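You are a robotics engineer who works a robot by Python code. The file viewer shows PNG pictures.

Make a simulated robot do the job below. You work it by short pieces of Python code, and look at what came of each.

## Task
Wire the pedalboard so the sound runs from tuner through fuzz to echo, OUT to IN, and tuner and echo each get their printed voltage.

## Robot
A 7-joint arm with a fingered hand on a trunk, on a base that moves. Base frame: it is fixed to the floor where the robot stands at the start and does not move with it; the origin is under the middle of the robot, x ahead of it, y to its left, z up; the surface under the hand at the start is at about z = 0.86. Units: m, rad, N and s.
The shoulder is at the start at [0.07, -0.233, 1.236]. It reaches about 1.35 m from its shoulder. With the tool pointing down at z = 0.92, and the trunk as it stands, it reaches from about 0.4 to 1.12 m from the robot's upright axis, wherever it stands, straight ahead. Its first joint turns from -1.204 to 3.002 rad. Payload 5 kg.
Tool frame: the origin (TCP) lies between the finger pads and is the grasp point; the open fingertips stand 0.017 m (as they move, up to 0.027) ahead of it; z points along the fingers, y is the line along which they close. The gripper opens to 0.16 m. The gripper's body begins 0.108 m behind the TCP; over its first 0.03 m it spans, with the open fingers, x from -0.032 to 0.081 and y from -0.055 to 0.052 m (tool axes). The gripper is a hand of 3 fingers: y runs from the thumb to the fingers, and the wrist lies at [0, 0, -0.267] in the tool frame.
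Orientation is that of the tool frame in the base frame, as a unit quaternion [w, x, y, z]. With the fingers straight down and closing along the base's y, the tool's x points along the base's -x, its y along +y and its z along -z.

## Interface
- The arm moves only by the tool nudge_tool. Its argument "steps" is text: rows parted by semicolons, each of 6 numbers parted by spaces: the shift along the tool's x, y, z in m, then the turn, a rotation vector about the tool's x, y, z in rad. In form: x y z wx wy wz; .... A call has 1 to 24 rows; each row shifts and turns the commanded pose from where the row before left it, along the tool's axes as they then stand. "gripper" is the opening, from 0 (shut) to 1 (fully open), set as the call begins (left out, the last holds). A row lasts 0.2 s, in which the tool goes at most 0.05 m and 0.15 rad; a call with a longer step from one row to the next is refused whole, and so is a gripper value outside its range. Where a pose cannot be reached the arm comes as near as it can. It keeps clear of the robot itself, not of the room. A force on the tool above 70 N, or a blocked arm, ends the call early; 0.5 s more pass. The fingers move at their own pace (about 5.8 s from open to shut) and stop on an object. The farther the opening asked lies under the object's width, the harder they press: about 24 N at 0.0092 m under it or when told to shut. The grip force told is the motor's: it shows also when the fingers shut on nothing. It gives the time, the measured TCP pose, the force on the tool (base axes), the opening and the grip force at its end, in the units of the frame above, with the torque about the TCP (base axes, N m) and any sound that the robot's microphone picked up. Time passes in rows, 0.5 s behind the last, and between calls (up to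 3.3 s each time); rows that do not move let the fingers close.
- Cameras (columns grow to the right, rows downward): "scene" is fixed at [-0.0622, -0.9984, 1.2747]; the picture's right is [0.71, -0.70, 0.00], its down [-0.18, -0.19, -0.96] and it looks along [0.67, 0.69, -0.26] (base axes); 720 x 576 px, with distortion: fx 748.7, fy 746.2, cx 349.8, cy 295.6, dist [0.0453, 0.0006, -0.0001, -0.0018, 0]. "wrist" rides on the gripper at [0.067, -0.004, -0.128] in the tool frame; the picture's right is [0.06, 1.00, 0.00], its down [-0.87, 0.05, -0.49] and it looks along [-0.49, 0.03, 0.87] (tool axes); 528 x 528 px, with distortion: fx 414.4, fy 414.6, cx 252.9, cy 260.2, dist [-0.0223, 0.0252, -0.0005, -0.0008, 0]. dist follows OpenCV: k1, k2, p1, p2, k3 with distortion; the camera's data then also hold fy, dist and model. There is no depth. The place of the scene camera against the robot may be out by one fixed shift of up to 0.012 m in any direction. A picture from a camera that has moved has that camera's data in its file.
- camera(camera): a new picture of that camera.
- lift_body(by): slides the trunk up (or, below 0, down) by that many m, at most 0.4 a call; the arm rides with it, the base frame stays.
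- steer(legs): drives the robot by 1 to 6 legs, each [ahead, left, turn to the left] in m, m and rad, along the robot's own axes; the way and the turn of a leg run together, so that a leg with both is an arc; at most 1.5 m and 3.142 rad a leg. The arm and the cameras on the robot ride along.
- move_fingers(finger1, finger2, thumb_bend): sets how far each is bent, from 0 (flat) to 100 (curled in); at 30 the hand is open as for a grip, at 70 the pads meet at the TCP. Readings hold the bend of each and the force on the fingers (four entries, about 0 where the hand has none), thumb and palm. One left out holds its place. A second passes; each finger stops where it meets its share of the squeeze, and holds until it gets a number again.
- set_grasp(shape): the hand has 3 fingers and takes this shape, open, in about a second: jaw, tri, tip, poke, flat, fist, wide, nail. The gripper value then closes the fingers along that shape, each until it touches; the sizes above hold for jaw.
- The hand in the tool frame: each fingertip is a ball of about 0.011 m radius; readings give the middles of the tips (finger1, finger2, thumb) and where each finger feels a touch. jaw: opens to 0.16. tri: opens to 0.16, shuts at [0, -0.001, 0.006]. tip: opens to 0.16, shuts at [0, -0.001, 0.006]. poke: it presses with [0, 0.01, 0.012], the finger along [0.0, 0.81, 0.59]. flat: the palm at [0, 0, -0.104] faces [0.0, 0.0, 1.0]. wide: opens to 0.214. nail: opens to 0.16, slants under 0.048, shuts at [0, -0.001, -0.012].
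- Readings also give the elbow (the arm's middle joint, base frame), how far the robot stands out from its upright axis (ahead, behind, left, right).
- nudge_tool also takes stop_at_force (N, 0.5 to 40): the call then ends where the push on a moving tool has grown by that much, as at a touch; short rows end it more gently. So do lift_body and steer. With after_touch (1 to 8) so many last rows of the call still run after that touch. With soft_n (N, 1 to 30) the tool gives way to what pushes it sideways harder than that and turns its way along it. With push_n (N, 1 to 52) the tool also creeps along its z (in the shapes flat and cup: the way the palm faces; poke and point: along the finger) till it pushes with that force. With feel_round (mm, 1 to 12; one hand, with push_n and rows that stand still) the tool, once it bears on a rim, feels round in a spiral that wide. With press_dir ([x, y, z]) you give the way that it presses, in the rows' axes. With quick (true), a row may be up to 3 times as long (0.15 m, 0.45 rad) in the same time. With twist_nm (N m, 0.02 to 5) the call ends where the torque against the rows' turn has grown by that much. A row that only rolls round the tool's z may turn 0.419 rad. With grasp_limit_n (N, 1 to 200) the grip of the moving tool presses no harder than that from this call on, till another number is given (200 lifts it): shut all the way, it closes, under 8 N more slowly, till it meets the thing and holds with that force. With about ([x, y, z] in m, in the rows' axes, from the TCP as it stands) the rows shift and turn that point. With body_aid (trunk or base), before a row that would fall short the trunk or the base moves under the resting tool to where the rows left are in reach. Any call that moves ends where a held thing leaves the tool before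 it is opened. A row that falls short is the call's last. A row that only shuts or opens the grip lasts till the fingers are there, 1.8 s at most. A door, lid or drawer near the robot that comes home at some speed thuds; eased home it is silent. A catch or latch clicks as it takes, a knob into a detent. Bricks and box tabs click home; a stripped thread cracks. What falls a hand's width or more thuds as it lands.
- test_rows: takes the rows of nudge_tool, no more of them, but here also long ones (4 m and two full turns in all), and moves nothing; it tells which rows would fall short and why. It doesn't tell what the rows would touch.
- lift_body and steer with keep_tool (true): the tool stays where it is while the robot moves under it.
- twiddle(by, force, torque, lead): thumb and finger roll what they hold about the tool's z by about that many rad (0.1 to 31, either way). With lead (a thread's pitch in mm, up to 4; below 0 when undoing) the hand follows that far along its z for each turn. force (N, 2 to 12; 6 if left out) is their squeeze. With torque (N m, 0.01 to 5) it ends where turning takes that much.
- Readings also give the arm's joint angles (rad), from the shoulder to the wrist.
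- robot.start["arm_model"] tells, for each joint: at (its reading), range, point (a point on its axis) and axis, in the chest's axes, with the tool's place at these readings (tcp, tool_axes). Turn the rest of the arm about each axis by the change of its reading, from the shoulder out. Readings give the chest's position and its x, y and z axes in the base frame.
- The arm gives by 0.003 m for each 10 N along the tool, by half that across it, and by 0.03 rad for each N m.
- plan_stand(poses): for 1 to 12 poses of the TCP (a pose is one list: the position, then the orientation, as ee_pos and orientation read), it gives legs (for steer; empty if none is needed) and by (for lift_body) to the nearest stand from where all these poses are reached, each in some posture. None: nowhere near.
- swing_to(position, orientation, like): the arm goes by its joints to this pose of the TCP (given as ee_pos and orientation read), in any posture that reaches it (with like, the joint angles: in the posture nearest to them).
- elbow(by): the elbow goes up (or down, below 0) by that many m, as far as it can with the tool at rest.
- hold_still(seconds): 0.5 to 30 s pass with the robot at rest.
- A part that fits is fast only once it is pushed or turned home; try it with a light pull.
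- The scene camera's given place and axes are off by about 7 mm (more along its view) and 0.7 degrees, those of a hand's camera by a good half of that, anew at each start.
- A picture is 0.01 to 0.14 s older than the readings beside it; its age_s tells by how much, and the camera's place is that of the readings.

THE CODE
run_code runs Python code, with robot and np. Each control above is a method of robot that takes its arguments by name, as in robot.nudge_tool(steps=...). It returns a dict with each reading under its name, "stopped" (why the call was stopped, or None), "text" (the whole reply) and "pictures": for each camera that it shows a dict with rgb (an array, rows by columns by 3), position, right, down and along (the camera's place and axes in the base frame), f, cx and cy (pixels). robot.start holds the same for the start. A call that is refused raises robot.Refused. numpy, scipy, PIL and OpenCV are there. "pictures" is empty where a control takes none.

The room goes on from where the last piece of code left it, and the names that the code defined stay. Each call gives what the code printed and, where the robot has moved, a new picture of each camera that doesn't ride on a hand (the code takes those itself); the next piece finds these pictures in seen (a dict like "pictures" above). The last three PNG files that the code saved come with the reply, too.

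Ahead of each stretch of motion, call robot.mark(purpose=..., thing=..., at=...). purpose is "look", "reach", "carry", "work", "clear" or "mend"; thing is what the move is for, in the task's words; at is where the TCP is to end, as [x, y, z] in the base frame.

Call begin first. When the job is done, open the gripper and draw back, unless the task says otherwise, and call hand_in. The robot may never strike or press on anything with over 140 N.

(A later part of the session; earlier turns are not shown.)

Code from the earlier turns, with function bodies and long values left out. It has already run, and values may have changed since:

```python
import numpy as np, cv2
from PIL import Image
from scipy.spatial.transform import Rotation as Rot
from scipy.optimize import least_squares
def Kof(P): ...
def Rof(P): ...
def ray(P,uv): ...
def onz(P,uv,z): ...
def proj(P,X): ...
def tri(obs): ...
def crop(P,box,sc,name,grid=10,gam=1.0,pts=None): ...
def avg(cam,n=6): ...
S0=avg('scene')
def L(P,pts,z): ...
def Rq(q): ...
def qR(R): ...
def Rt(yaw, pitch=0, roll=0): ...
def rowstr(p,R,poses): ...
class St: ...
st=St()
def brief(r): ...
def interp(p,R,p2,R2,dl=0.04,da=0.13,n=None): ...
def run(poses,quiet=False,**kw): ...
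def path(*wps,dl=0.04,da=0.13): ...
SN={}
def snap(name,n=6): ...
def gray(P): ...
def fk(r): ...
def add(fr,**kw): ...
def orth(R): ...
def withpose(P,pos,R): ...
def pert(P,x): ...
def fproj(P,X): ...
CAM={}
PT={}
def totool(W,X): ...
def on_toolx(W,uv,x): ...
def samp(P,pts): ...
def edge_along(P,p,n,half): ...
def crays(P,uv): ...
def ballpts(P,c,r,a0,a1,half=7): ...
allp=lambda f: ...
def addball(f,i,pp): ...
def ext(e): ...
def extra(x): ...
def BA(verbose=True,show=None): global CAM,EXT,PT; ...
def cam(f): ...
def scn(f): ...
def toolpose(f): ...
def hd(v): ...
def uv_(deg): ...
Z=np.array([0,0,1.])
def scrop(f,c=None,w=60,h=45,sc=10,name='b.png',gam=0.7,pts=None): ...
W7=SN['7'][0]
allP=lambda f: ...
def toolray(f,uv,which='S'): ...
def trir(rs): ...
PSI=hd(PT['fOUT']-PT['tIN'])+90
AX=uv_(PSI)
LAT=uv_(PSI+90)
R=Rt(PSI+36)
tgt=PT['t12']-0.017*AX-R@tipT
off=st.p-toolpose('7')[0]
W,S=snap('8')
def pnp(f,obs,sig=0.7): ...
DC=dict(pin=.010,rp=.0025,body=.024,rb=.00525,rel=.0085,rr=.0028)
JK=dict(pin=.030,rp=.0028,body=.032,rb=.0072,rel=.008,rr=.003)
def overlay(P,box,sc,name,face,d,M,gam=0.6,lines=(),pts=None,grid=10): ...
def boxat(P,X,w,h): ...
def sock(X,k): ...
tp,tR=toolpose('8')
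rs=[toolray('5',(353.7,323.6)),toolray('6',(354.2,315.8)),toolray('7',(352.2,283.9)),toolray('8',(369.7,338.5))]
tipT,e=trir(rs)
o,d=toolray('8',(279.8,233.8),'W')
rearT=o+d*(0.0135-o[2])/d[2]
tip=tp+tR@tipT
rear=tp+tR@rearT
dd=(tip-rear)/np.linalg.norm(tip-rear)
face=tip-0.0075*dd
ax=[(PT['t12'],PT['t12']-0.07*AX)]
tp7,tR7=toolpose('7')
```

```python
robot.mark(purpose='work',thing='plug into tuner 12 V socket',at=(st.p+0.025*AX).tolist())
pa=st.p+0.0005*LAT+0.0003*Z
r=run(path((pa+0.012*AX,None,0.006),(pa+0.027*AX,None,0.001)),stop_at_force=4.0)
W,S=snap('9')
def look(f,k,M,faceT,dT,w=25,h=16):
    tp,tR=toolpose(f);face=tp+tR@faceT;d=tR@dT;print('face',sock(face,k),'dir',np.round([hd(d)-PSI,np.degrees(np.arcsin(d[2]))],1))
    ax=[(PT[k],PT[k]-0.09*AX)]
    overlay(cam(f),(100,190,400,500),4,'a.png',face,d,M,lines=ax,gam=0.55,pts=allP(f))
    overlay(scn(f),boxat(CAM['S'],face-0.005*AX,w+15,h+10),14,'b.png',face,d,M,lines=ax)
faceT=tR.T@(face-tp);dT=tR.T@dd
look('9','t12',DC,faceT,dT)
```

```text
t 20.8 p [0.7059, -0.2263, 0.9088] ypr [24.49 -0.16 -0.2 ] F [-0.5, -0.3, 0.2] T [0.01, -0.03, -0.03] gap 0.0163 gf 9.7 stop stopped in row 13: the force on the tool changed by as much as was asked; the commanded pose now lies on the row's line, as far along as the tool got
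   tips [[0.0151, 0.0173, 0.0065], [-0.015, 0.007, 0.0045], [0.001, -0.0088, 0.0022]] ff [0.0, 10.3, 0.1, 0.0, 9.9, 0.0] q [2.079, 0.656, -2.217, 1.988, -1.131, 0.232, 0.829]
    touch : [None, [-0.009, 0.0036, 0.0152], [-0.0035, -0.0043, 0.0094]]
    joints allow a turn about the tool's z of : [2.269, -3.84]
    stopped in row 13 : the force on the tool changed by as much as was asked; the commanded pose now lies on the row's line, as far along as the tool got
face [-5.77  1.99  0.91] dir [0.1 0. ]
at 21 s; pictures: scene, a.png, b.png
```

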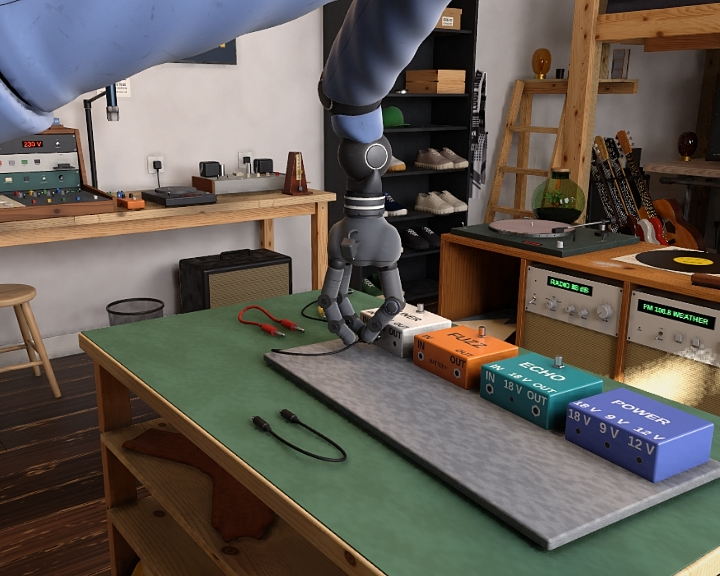

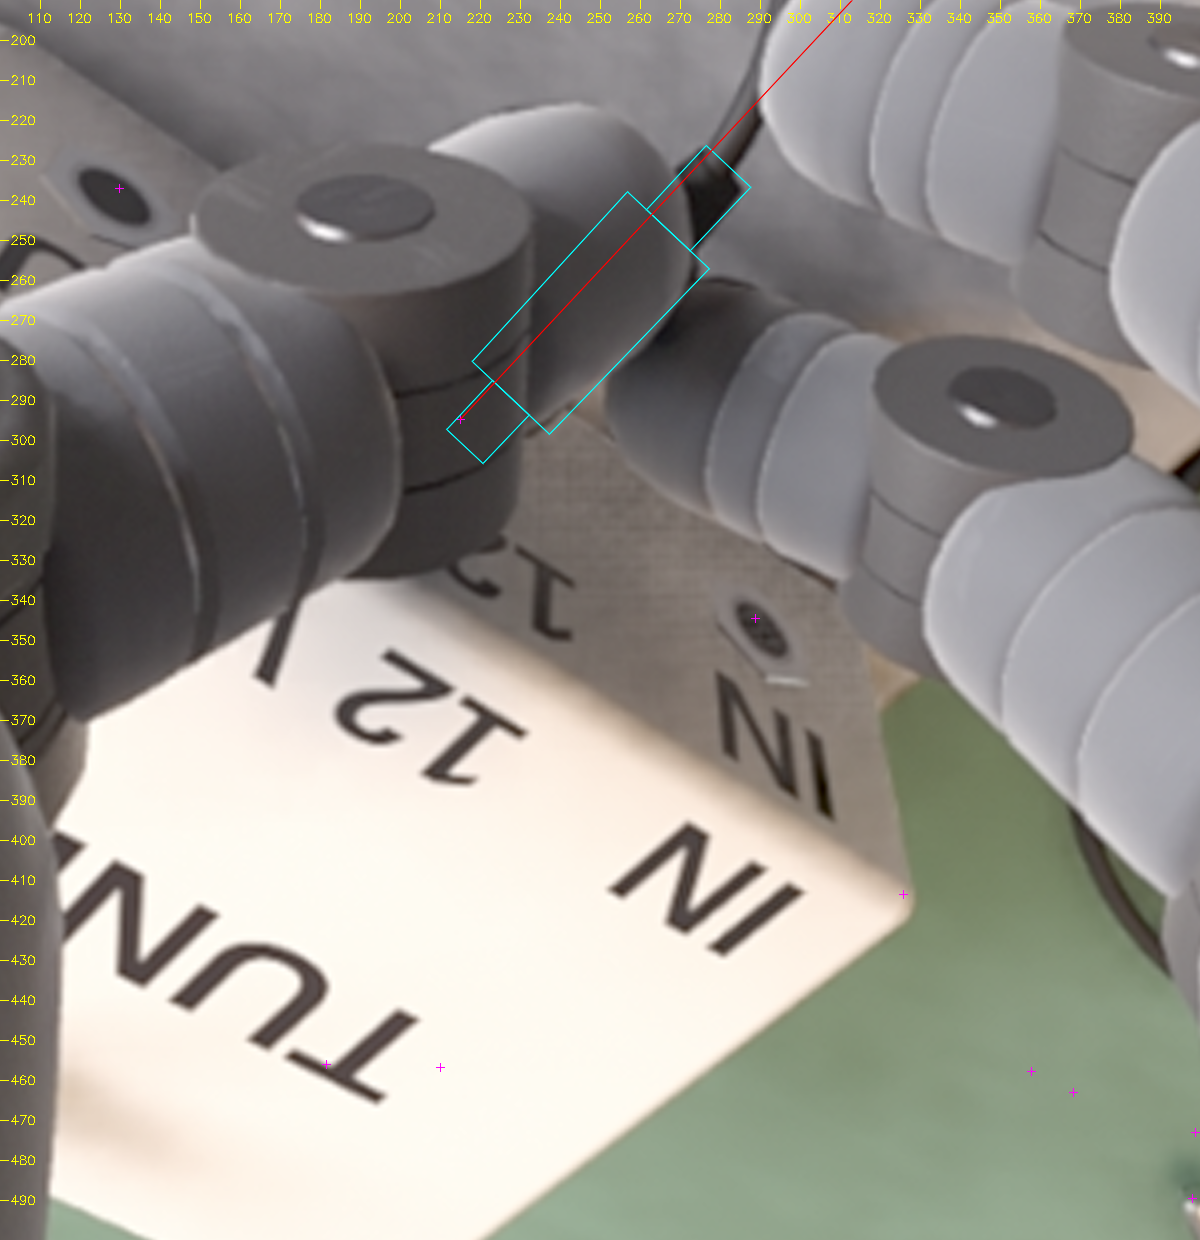

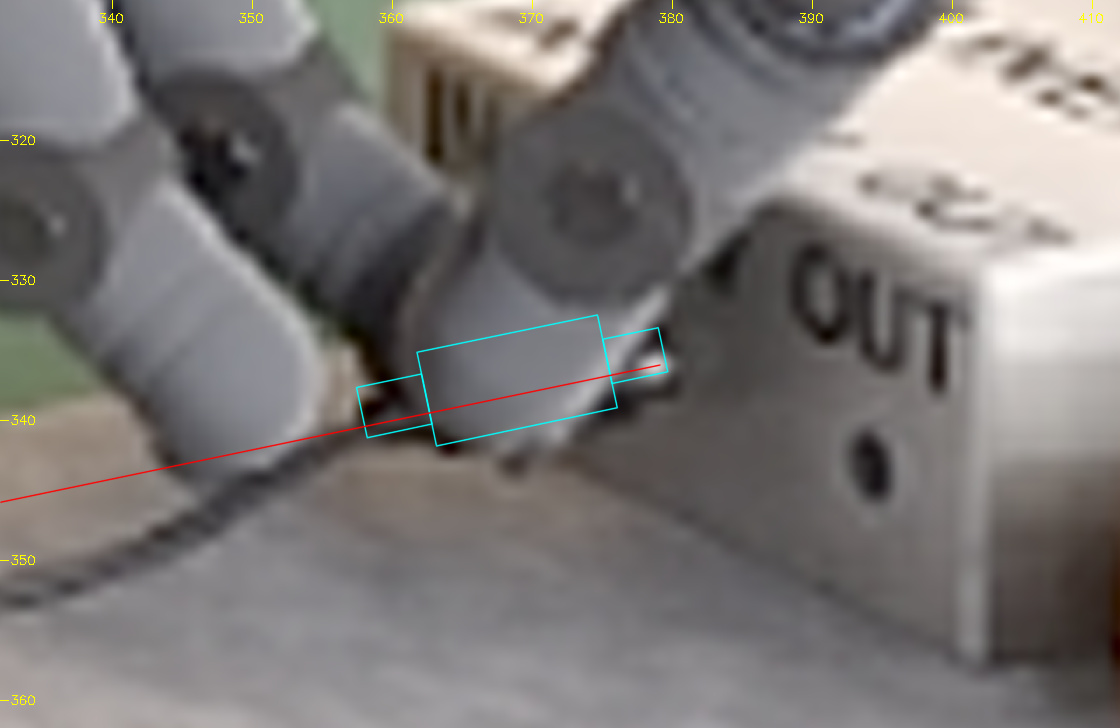

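```python
pnp('9',dict(tIN=(290.4,347.5),tOUT=(128.7,239.1),tTL=(329.5,416.5),tT=(184,459.3)))
tp,tR=toolpose('9');print(sock(tp+tR@faceT,'t12'))
kn,e=tri([(cam('9'),(191,243)),(CAM['S'],(374.6,324))]);print(sock(kn,'t12'),tR.T@(kn-tp),e)
k2,e=tri([(cam('9'),(351,291)),(CAM['S'],(347.5,321))]);print(sock(k2,'t12'),tR.T@(k2-tp),e)
knT=tR.T@(kn-tp);knT[0]=0
th=tp+tR@np.array([0,-0.0088,0.0022]);kk=tp+tR@knT
print(sock(th,'t12'),sock(kk,'t12'),sock(PT['tT'],'t12'),sock(PT['tIN'],'t12'),sock(PT['tOUT'],'t12'))
```

```text
pnp [-0.0004 -0.0006  0.0015  0.0005 -0.0009  0.0042] [[0.5, -0.7], [1.2, 0.1], [-0.9, 0.0], [-0.8, 0.4]]
[-5.31  1.55 -0.75]
[-28.16 -27.63  31.93] [ 0.0128 -0.0236 -0.0191] [0.3, 0.3]
[-43.88  23.14  25.8 ] [-0.0041  0.0269 -0.0131] [0.3, 0.3]
[-26.47  -8.28  10.58] [-17.8  -20.2   31.87] [54.87 27.3  29.07] [ 0.09 40.03  0.02] [ -0.15 -39.9   -0.  ]
at 21 s; pictures: none, as the robot has not moved
```

```python
pa=st.p-0.0007*LAT
r=run(path((pa+0.001*AX,None),(pa+0.0085*AX,None,0.001)),stop_at_force=10.0)
W,S=snap('10'); look('10','t12',DC,faceT,dT)
```

```text
t 22.1 p [0.7094, -0.2299, 0.9094] ypr [24.49 -0.16 -0.2 ] F [-0.6, 0.2, 2.3] T [-0.01, -0.01, -0.01] gap 0.0151 gf 2.2 stop stopped in row 5: the held thing left the tool; the commanded pose is now the measured one
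   tips [[0.0151, 0.0173, 0.0065], [-0.0148, 0.0049, 0.0019], [0.0003, -0.0071, 0.0031]] ff [0.0, 3.8, 0.0, 0.0, 0.0, 0.1] q [2.079, 0.658, -2.217, 1.979, -1.133, 0.236, 0.82]
    touch : [None, [-0.009, -0.0005, 0.008], None]
    joints allow a turn about the tool's z of : [2.269, -3.84]
    stopped in row 5 : the held thing left the tool; the commanded pose is now the measured one
face [-0.6  -0.14  1.99] dir [0.1 0.1]
at 22 s; pictures: scene, a.png, b.png
```

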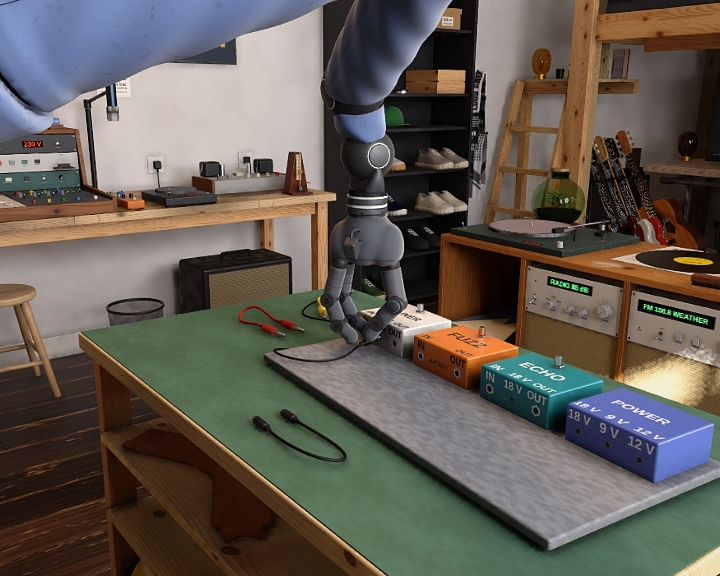

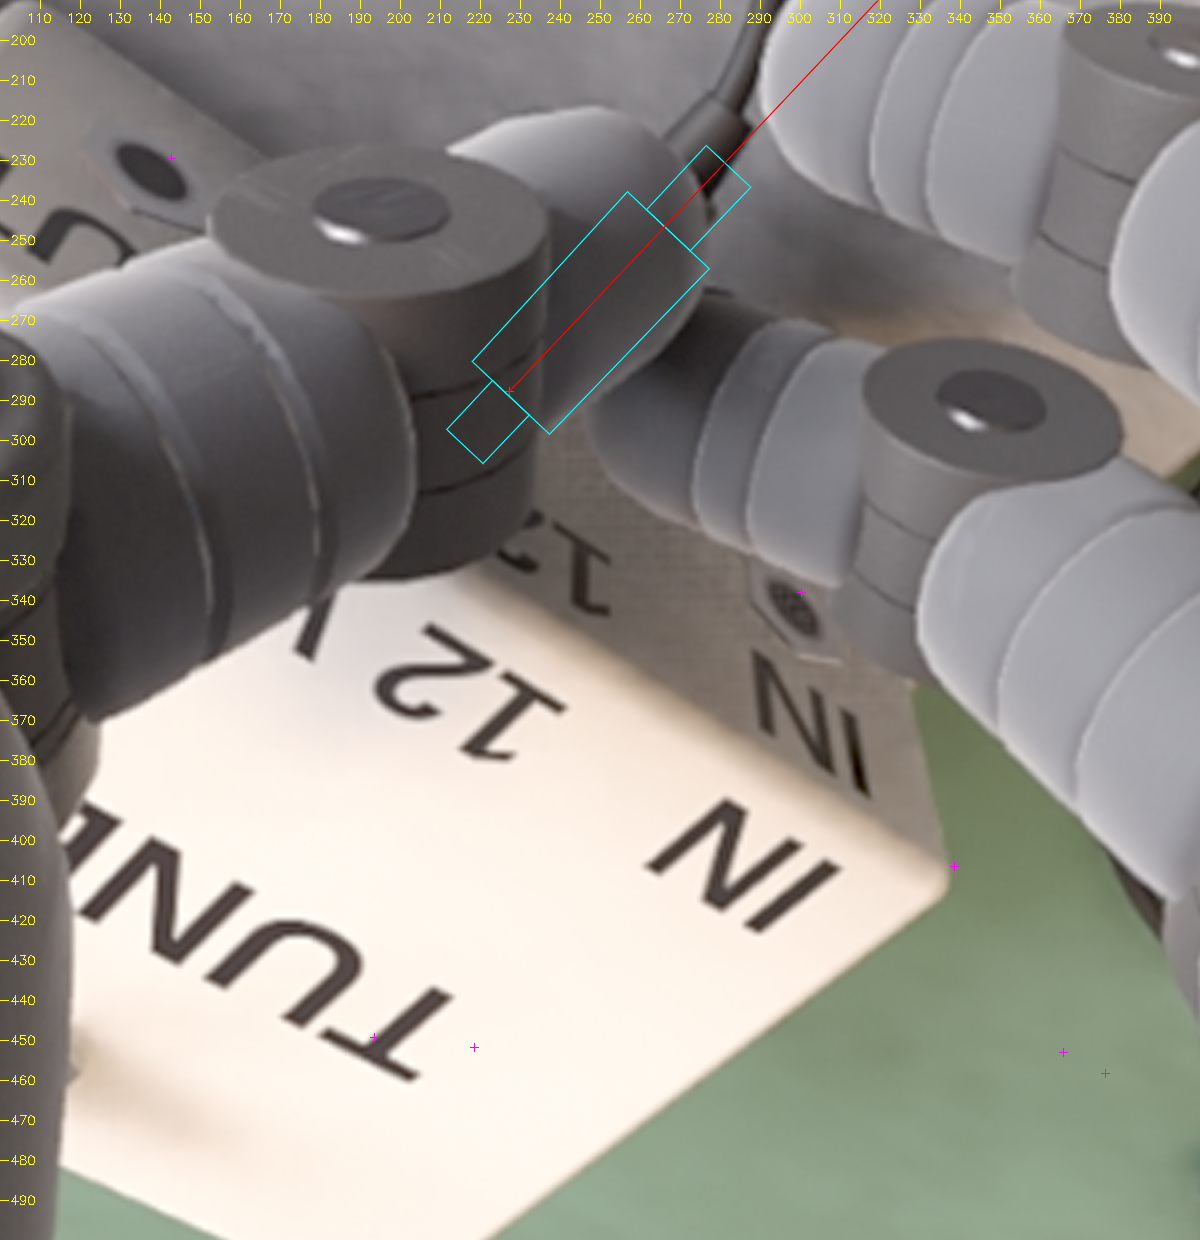

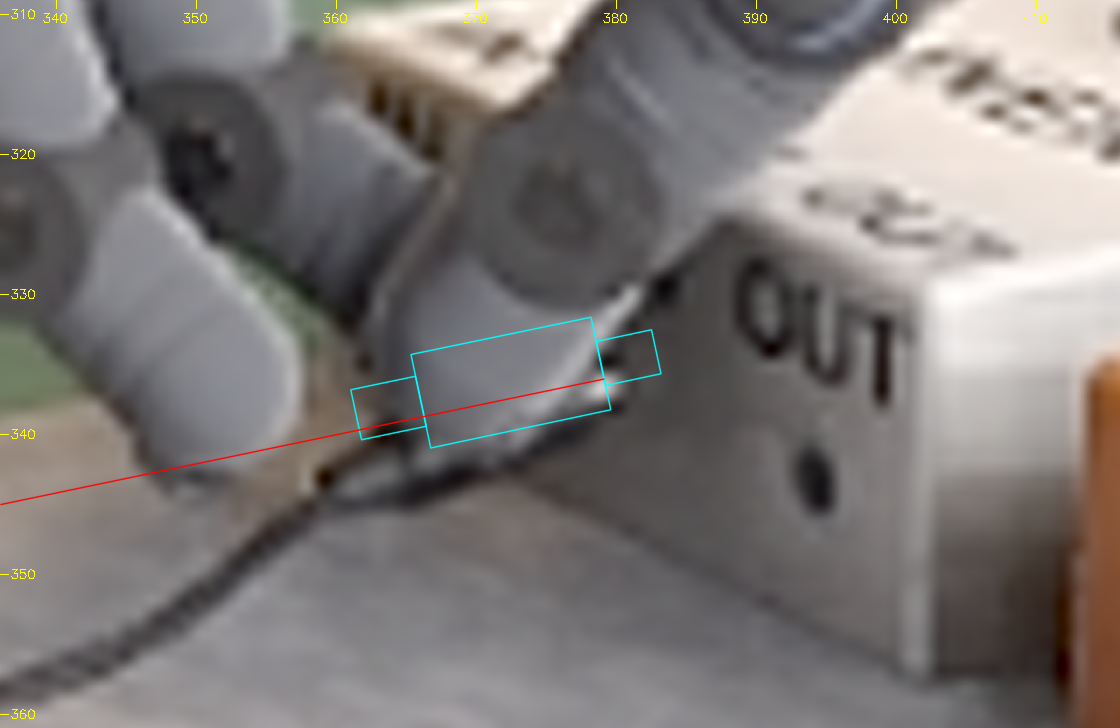

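```python
pnp('10',dict(tIN=(298.3,342.3),tOUT=(138,232.8),tTL=(338,410.8),tT=(192.7,453.6)))
X,e=tri([(cam('10'),(281.5,217.5)),(CAM['S'],(359.3,344))]);print('rear',sock(X,'t12'),e)
robot.mark(purpose='mend',thing='plug in tuner 12 V socket, grip it deeper',at=(st.p-0.004*AX-0.01*Z).tolist())
r=run(path((st.p+0.002*Z,None,0.001)))
r=robot.move_fingers(finger1=62,finger2=65,thumb_bend=65); st.last=r; brief(r)
W,S=snap('11'); look('11','t12',DC,faceT,dT)
```

```text
pnp [ 0.0008 -0.0011  0.0012  0.0011  0.0006  0.003 ] [[0.6, -0.9], [1.3, 0.2], [-0.6, -0.1], [-1.1, 0.5]]
rear [-36.94  -1.35  -5.75] [0.6, 0.6]
t 22.9 p [0.7114, -0.2297, 0.9106] ypr [24.49 -0.16 -0.2 ] F [-0.4, -0.2, 1.1] T [0.04, -0.02, 0.02] gap 0.0146 gf 0.0 stop None
   tips [[0.0151, 0.0173, 0.0065], [-0.0148, 0.0049, 0.0019], [0.0003, -0.0071, 0.0031]] ff [0.0, 0.0, 0.1, 0.0, 0.1, 0.0] q [2.08, 0.658, -2.217, 1.979, -1.134, 0.237, 0.819]
    joints allow a turn about the tool's z of : [2.269, -3.84]
t 24.2 p [0.7066, -0.2275, 0.9134] ypr [24.13 -0.01 -0.58] F [-6.8, 1.7, 7.4] T [-0.24, -0.19, -0.15] gap 0.0388 gf 5.1 stop None
   tips [[0.0152, 0.0252, 0.006], [-0.0148, 0.0201, 0.0062], [-0.0003, -0.0254, 0.0044]] ff [0.1, 0.0, 0.0, 0.0, 9.7, 0.1] q [2.084, 0.656, -2.215, 1.984, -1.138, 0.236, 0.829]
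    mean force : [-3.46, 2.12, 2.1]
    touch : [None, None, [-0.0078, -0.0413, -0.0071]]
face [-2.84  0.28  5.89] dir [-0.   0.4]
at 24 s; pictures: scene, a.png, b.png
```

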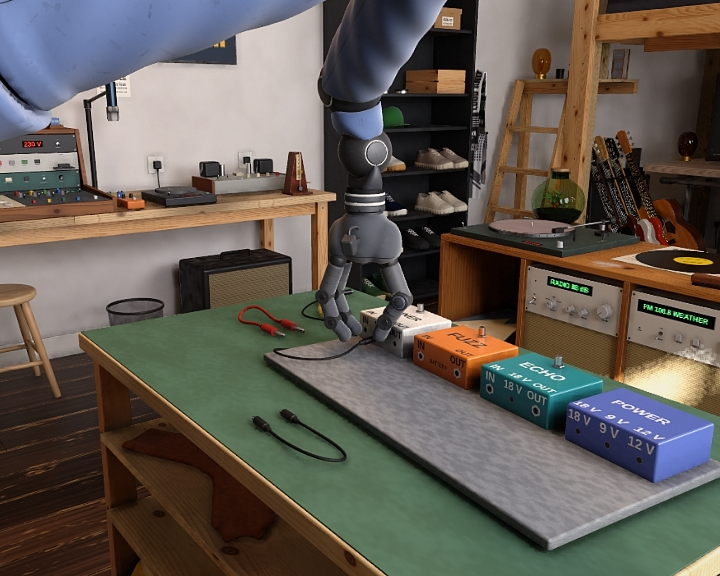

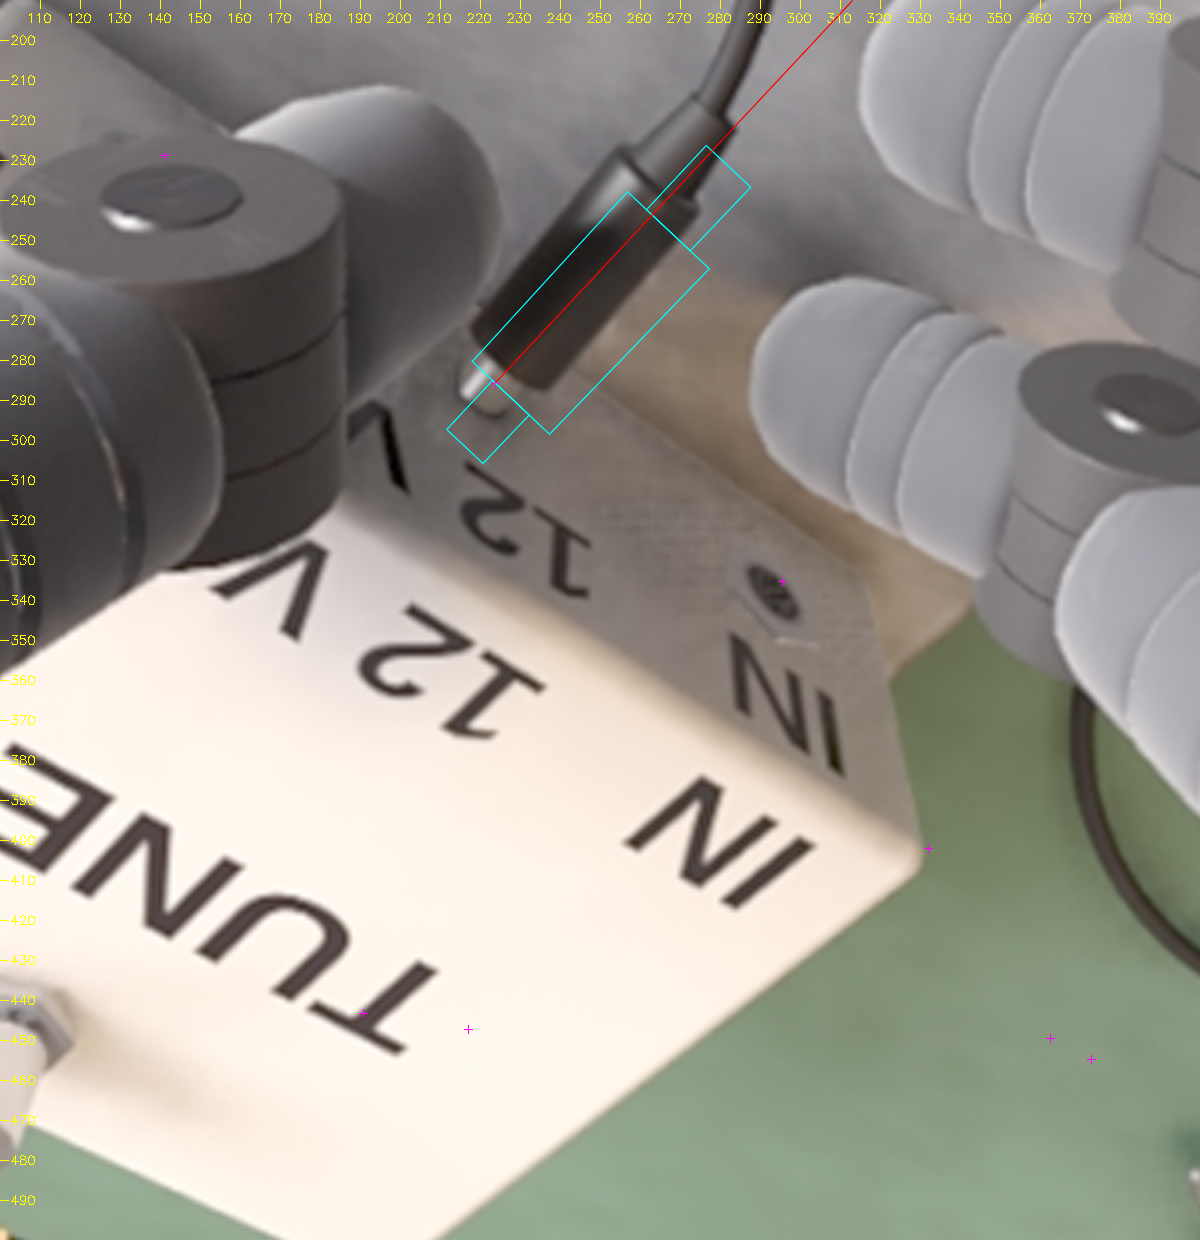

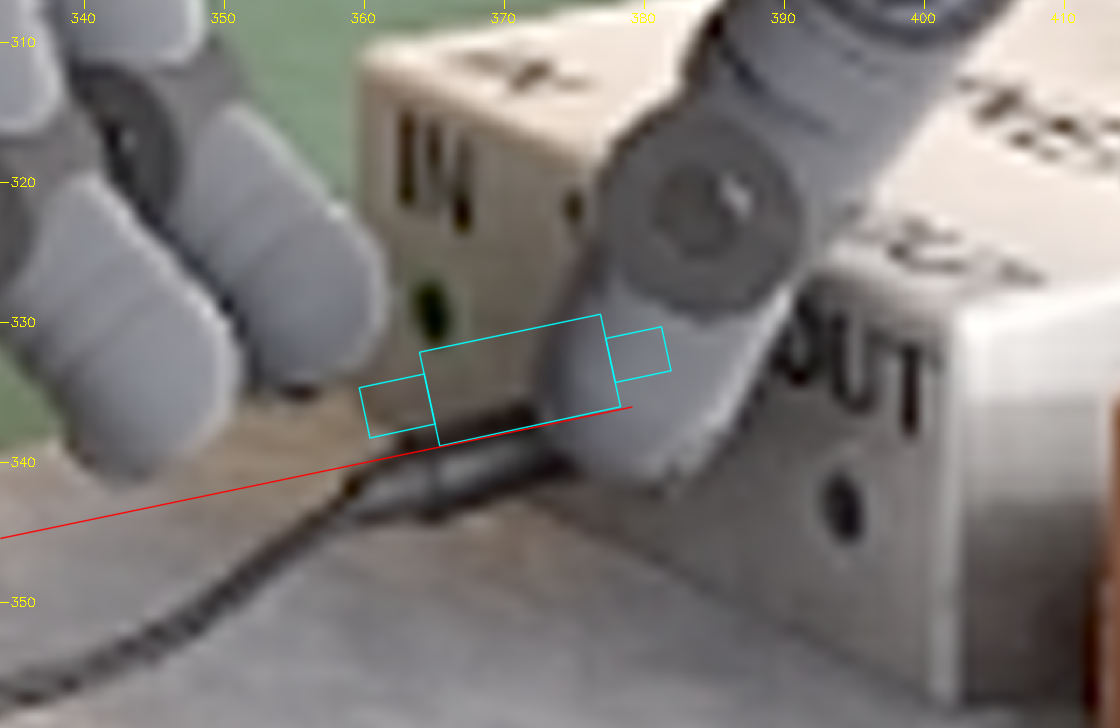

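```python
pnp('11',dict(tIN=(293.6,338.3),tTL=(331,405),tT=(189.8,446.8)))
tp,tR=toolpose('11')
rear,e=tri([(cam('11'),(278.8,217.8)),(CAM['S'],(359.5,342.3))]);print('rear',sock(rear,'t12'),e)
print('edge',sock(tp+tR@np.array([-0.0078,-0.0413,-0.0071]),'t12'),'face',sock(onz(cam('11'),(227.3,279.5),PT['t12'][2]-0.0007),'t12'))
print('tuner moved px',cv2.phaseCorrelate(gray(S0)[322:360,386:412][12:].astype(np.float32),gray(SN['11'][1])[322:360,386:412][12:].astype(np.float32)))
def handcaps(b1,b2,bt):
    out=[]
    for nm,x,b,sg,y0,z0,s0,ds,rad,nr in(('f1',.015,b1,1,.011,.006,45,.9,.0107,.013),('f2',-.015,b2,1,.011,.006,45,.9,.0107,.013),('th',0,bt,-1,.012,.005,33,.8,.012,.0144)):
        s=np.radians(s0-ds*(70-b));T=np.array([x,sg*(y0+.002*(70-b)),z0]);K=T+.026*np.array([0,sg*np.sin(s),-np.cos(s)])
        s2=s+0.05 if nm=='th' else s-0.2
        M=K+.036*np.array([0,sg*np.sin(s2),-np.cos(s2)])
        for t in np.linspace(0,1,8): out.append((nm,T+(K-T)*t,rad));out.append((nm,K+(M-K)*t,rad+.001))
        a=s-np.radians(35)
        for dx in(-.006,.006): out.append((nm,T+np.array([dx,-sg*nr*np.sin(a),nr*np.cos(a)]),0))
    return out
def clear(p,R,bends,k,plugs=()):
    res={}
    for nm,c,rad in handcaps(*bends):
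        a,l,z=sock(p+R@c,k);rad*=1000
        ds={'box':np.hypot(min(a,0),max(z-28,0))-rad,'board':z+20-rad}
        for l0,M in plugs: ds['plug%d'%l0]=np.hypot(max(np.hypot(l-l0,z)-M['rb']*1000,0),max(-a-M['body']*1000,0))-rad
        for n,d in ds.items():
            if n not in res or d<res[n][0]: res[n]=(round(float(d),1),nm)
    return res
def gR(psi,phi,lean=0,roll=0,pitch=0):
    # plug heading psi and pitch (nose up +); hand leaned back by lean, rolled (finger side up +), turned phi off the plug's axis
    return Rot.from_euler('ZY',[psi,-pitch],degrees=True).as_matrix()@Rot.from_euler('x',roll,degrees=True).as_matrix()@Rot.from_euler('y',-lean,degrees=True).as_matrix()@Rt(phi)
CD=np.array([-0.0078,0.0,0.007])
for lean,roll in[(0,0),(10,0),(13,0),(15,5),(18,8),(20,10),(15,0)]:
    R=gR(PSI,28,lean,roll);p=PT['t12']-0.018*AX-R@CD
    print(lean,roll,clear(p,R,(62,68.5,68.5),'t12',[(40,JK)]),clear(p,R,(62,66,67),'t12',[(40,JK)]))
```

```text
pnp [ 0.0004 -0.001   0.0001  0.0017  0.0011  0.0011] [[0.7, -0.1], [-0.3, 0.2], [-0.3, -0.2]]
rear [-37.71  -2.    -2.7 ] [0.0, 0.0]
edge [ -0.01 -31.57  25.99] face [-4.54 -0.94 -0.7 ]
tuner moved px ((0.5921736629481611, 0.524807052232731), 0.8444377100516739)
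0 0 {'box': (-3.2, 'th'), 'board': (7.6, 'th'), 'plug40': (1.3, 'f2')} {'box': (-4.1, 'th'), 'board': (7.6, 'th'), 'plug40': (-1.6, 'f2')}
10 0 {'box': (2.1, 'th'), 'board': (1.6, 'f1'), 'plug40': (0.5, 'f2')} {'box': (1.1, 'th'), 'board': (1.6, 'f1'), 'plug40': (-2.4, 'f2')}
13 0 {'box': (3.7, 'th'), 'board': (-0.2, 'f1'), 'plug40': (0.2, 'f2')} {'box': (2.7, 'th'), 'board': (-0.2, 'f1'), 'plug40': (-2.8, 'f2')}
15 5 {'box': (4.6, 'th'), 'board': (-0.4, 'f1'), 'plug40': (2.3, 'f2')} {'box': (3.6, 'th'), 'board': (-0.4, 'f1'), 'plug40': (-0.7, 'f2')}
18 8 {'box': (6.2, 'th'), 'board': (-1.5, 'f1'), 'plug40': (3.3, 'f2')} {'box': (5.1, 'th'), 'board': (-1.5, 'f1'), 'plug40': (0.2, 'f2')}
20 10 {'box': (6.5, 'th'), 'board': (-2.1, 'f1'), 'plug40': (4.0, 'f2')} {'box': (5.2, 'th'), 'board': (-2.1, 'f1'), 'plug40': (0.8, 'f2')}
15 0 {'box': (4.7, 'th'), 'board': (-1.4, 'f1'), 'plug40': (-0.0, 'f2')} {'box': (3.7, 'th'), 'board': (-1.4, 'f1'), 'plug40': (-3.0, 'f2')}
at 24 s; pictures: none, as the robot has not moved
```

```python
offs=np.array([SN[f][0]['tp']-toolpose(f)[0] for f in('8','9','10','11')]);print(offs);OFF=offs.mean(0)
def SP(k,a,l=0,z=0): return PT[k]+(a*AX+l*LAT+z*Z)/1000
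CD=np.array([-0.0078,0.0,0.008])
R=gR(PSI+2.4,28,10);p=SP('t12',-22.8,-1.4,-1.8)-R@CD
print(clear(p,R,(62,65,63.5),'t12'))
r=run(path((st.p-0.007*AX,None,0.007),(p+OFF-0.002*AX+0.005*Z,R,0.004),(p+OFF,R,0.003),da=0.08))
W,S=snap('12');dT=R.T@uv_(PSI+2.4);faceT=CD+0.018*dT; look('12','t12',DC,faceT,dT)
```

```text
[[-0.0004 -0.0011  0.002 ]
 [-0.001  -0.001   0.002 ]
 [-0.0009 -0.0024  0.0016]
 [-0.0011 -0.0005  0.0008]]
{'box': (2.0, 'th'), 'board': (0.8, 'f1')}
t 25.9 p [0.7063, -0.228, 0.9008] ypr [19.07  8.66 -4.6 ] F [0.5, -0.9, -0.3] T [0.03, 0.0, 0.02] gap 0.0357 gf 0.0 stop None
   tips [[0.015, 0.0273, 0.0059], [-0.0148, 0.0201, 0.0062], [0.0004, -0.0215, 0.0054]] ff [0.0, 0.0, 0.1, 0.0, 0.1, 0.0] q [2.075, 0.691, -2.208, 2.094, -1.114, 0.012, 0.998]
    joints allow a turn about the tool's z of : [1.92, -4.014]
face [-4.55 -0.05 -1.94] dir [ 2.2 -0.4]
at 26 s; pictures: scene, a.png, b.png
```

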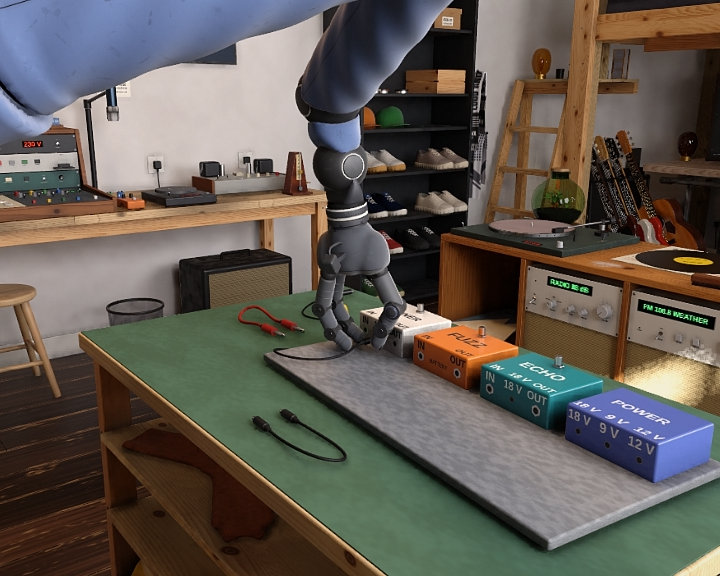

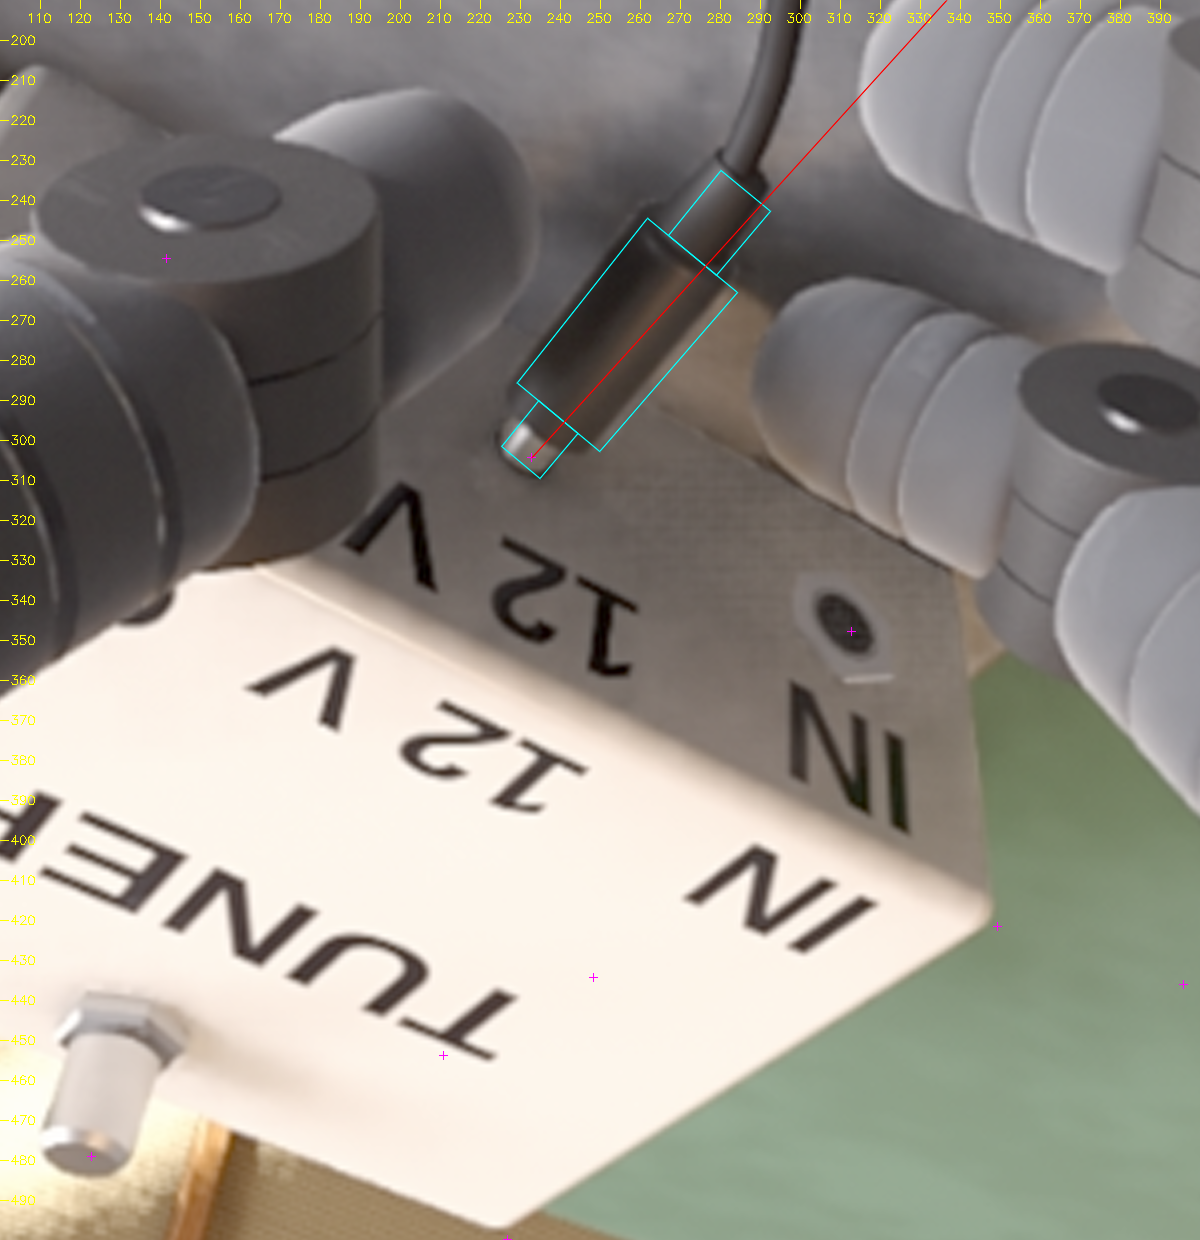

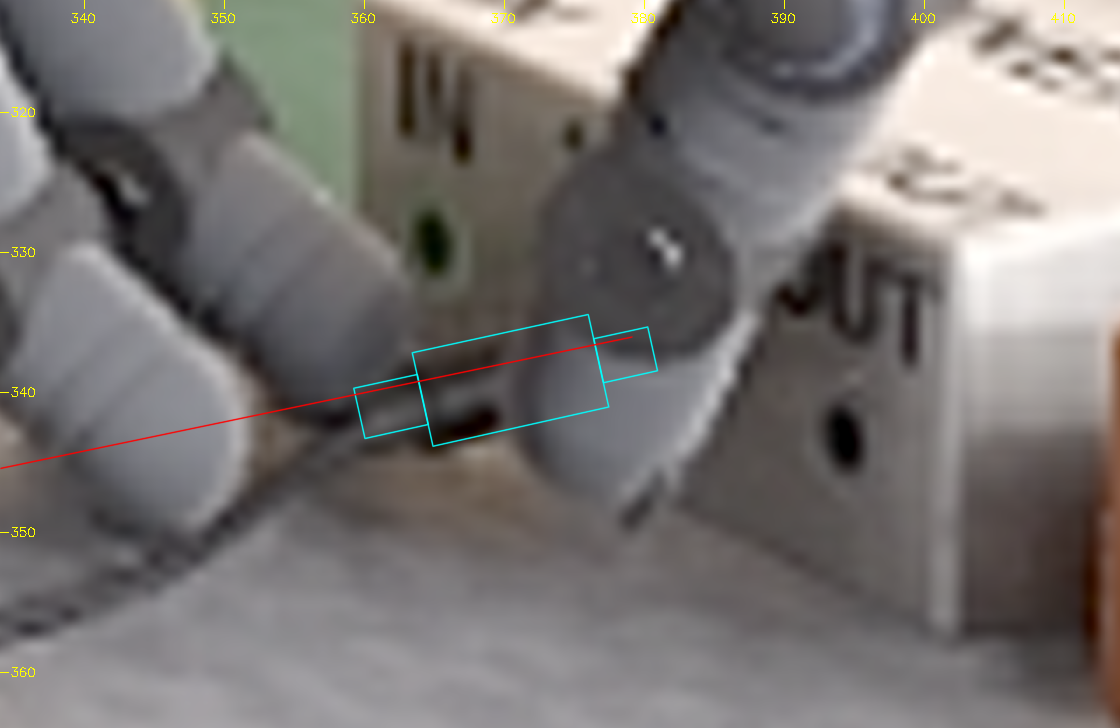

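```python
r=robot.move_fingers(finger2=73,thumb_bend=73); st.last=r; brief(r); print(r['bend'])
W,S=snap('13'); look('13','t12',DC,faceT,dT)
```

```text
t 27.1 p [0.7062, -0.2294, 0.9025] ypr [19.07  8.77 -4.62] F [0.3, 0.8, 1.6] T [0.01, 0.0, 0.0] gap 0.0191 gf 9.2 stop None
   tips [[0.015, 0.0273, 0.0059], [-0.0147, 0.0095, 0.0043], [-0.0001, -0.0041, 0.0011]] ff [0.0, 10.0, 0.1, 0.1, 8.1, 0.1] q [2.077, 0.691, -2.208, 2.096, -1.114, 0.012, 0.997]
    mean force : [0.49, 0.41, 0.94]
    touch : [None, [-0.0101, 0.0048, 0.013], [-0.0039, 0.0011, 0.0107]]
[62.0, 71.0, 73.0]
face [-4.89  0.72  0.63] dir [ 2.3 -0.3]
at 27 s; pictures: scene, a.png, b.png
```

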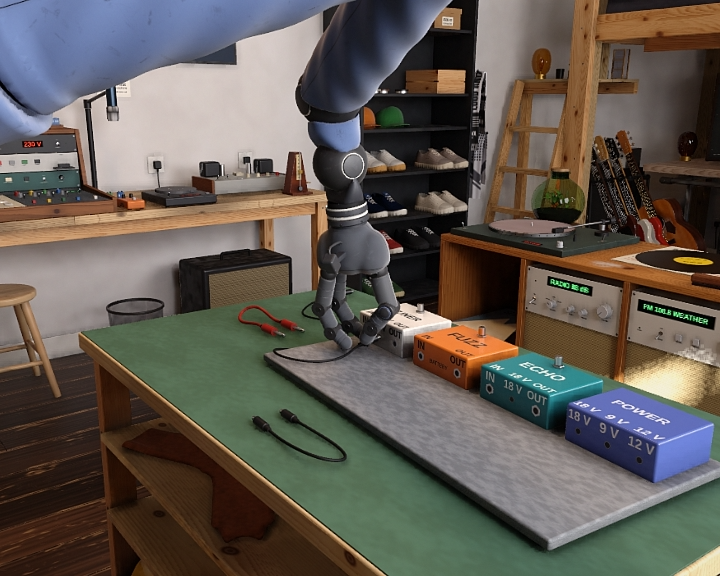

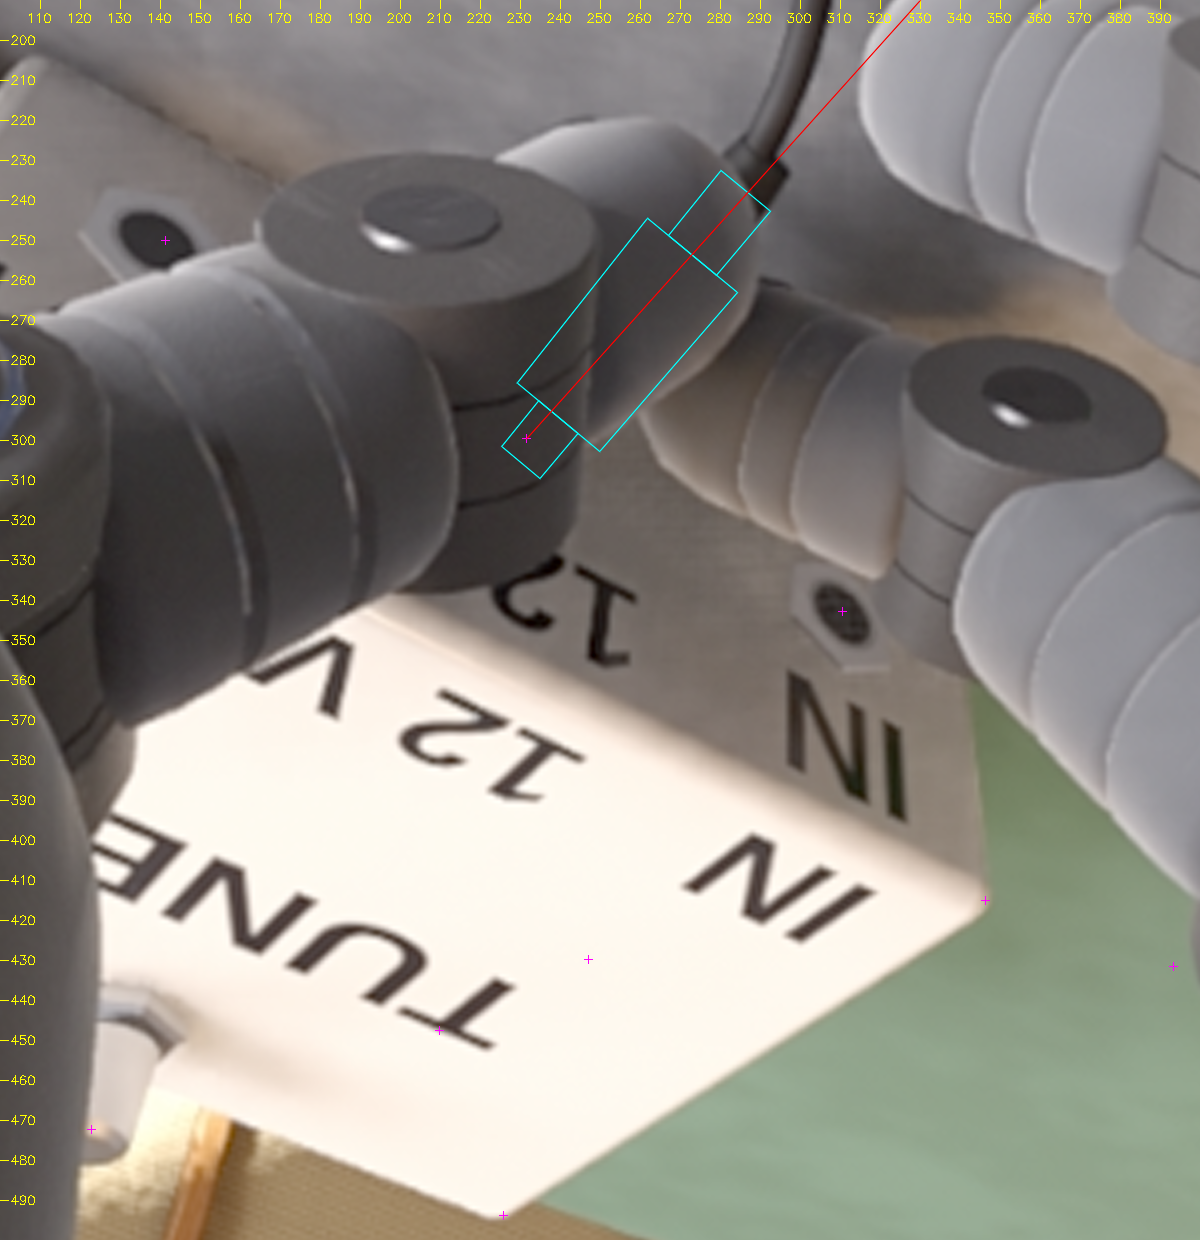

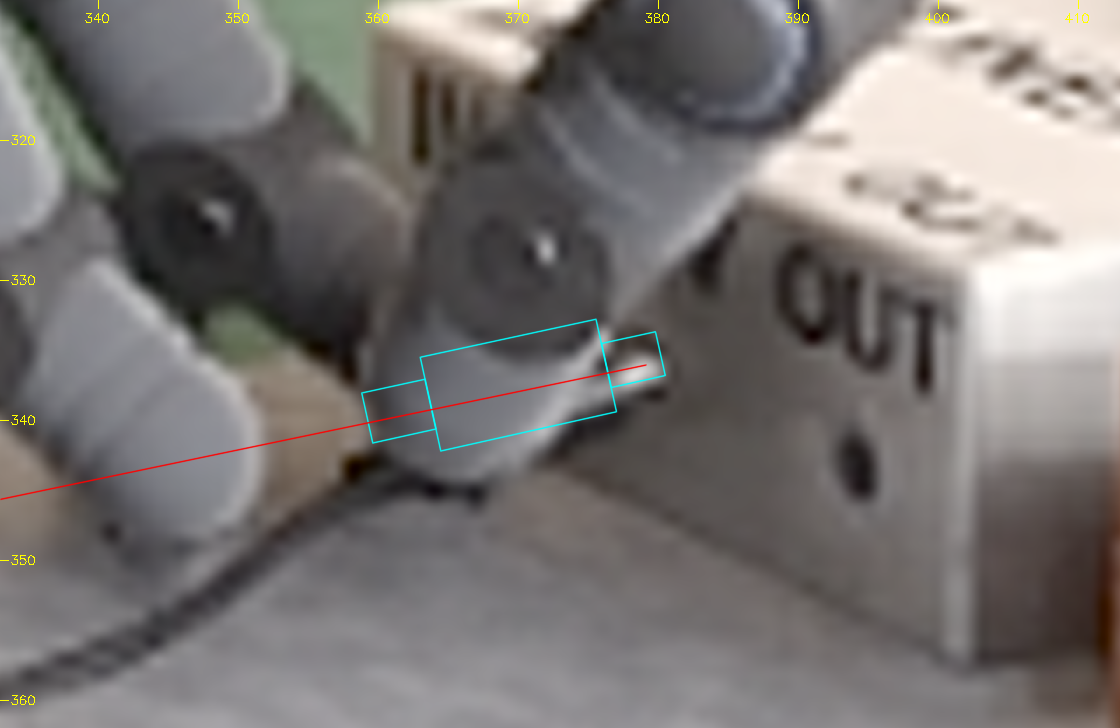

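```python
pnp('12',dict(tIN=(311.5,346),tTL=(349,418.5),tT=(212,450),tsw=(121,479.5),tBL=(225,498),t12=(232,302.5)))
pnp('13',dict(tIN=(310.6,343.3),tOUT=(139,250.3),tTL=(348,415.5),tT=(211.5,447.5),tBL=(224.5,495.5)))
def circ(P,box,sc,name,cs,gam=0.6,lines=()):
    overlay(P,box,sc,name,None,None,None,gam=gam,lines=lines);im=np.array(Image.open(name))
    for X,rad in cs:
        u=(fproj(P,X)[0]-box[:2])*sc;rr=rad*P['f']/((X-P['position'])@P['along'])*sc
        cv2.circle(im,(int(u[0]),int(u[1])),int(rr),(0,255,0),1,cv2.LINE_AA)
    Image.fromarray(im).save(name)
for f,nm in(('12','a.png'),('13','b.png')):
    tp,tR=toolpose(f);cs=[(tp+tR@t,rd) for t,rd in zip(SN[f][0]['tips'],(.0107,.0107,.012))]
    if f=='13': cs+=[(tp+tR@np.array(t),.001) for t in r['touch'][1:]]
    print(f,[sock(c[0],'t12').tolist() for c in cs],SN[f][0]['tp']-tp)
    circ(scn(f),(335,318,395,358),22,nm,cs,lines=[(PT['t12'],SP('t12',-70))],gam=0.5)
```

```text
pnp [-0.0001  0.0008  0.0002 -0.0007  0.0031  0.0013] [[0.4, -0.3], [-0.5, 0.7], [-2.1, 2.0], [0.7, -2.0], [1.1, 0.1], [-0.1, -0.3]]
pnp [0.     0.0001 0.0011 0.0003 0.0007 0.0024] [[0.2, -0.3], [1.2, -0.3], [-0.9, 0.2], [-2.0, 1.2], [1.3, -0.6]]
12 [[-55.4, 12.15, -4.87], [-26.39, 20.92, -0.22], [-18.79, -22.69, 1.49]] [-0.0015  0.0004  0.0016]
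13 [[-55.61, 12.61, -3.52], [-21.73, 12.11, 3.82], [-27.95, -7.01, 5.84], [-21.87, 5.81, -5.09], [-25.7, -0.52, -3.46]] [-0.0015 -0.0015  0.0019]
at 27 s; pictures: a.png, b.png
```

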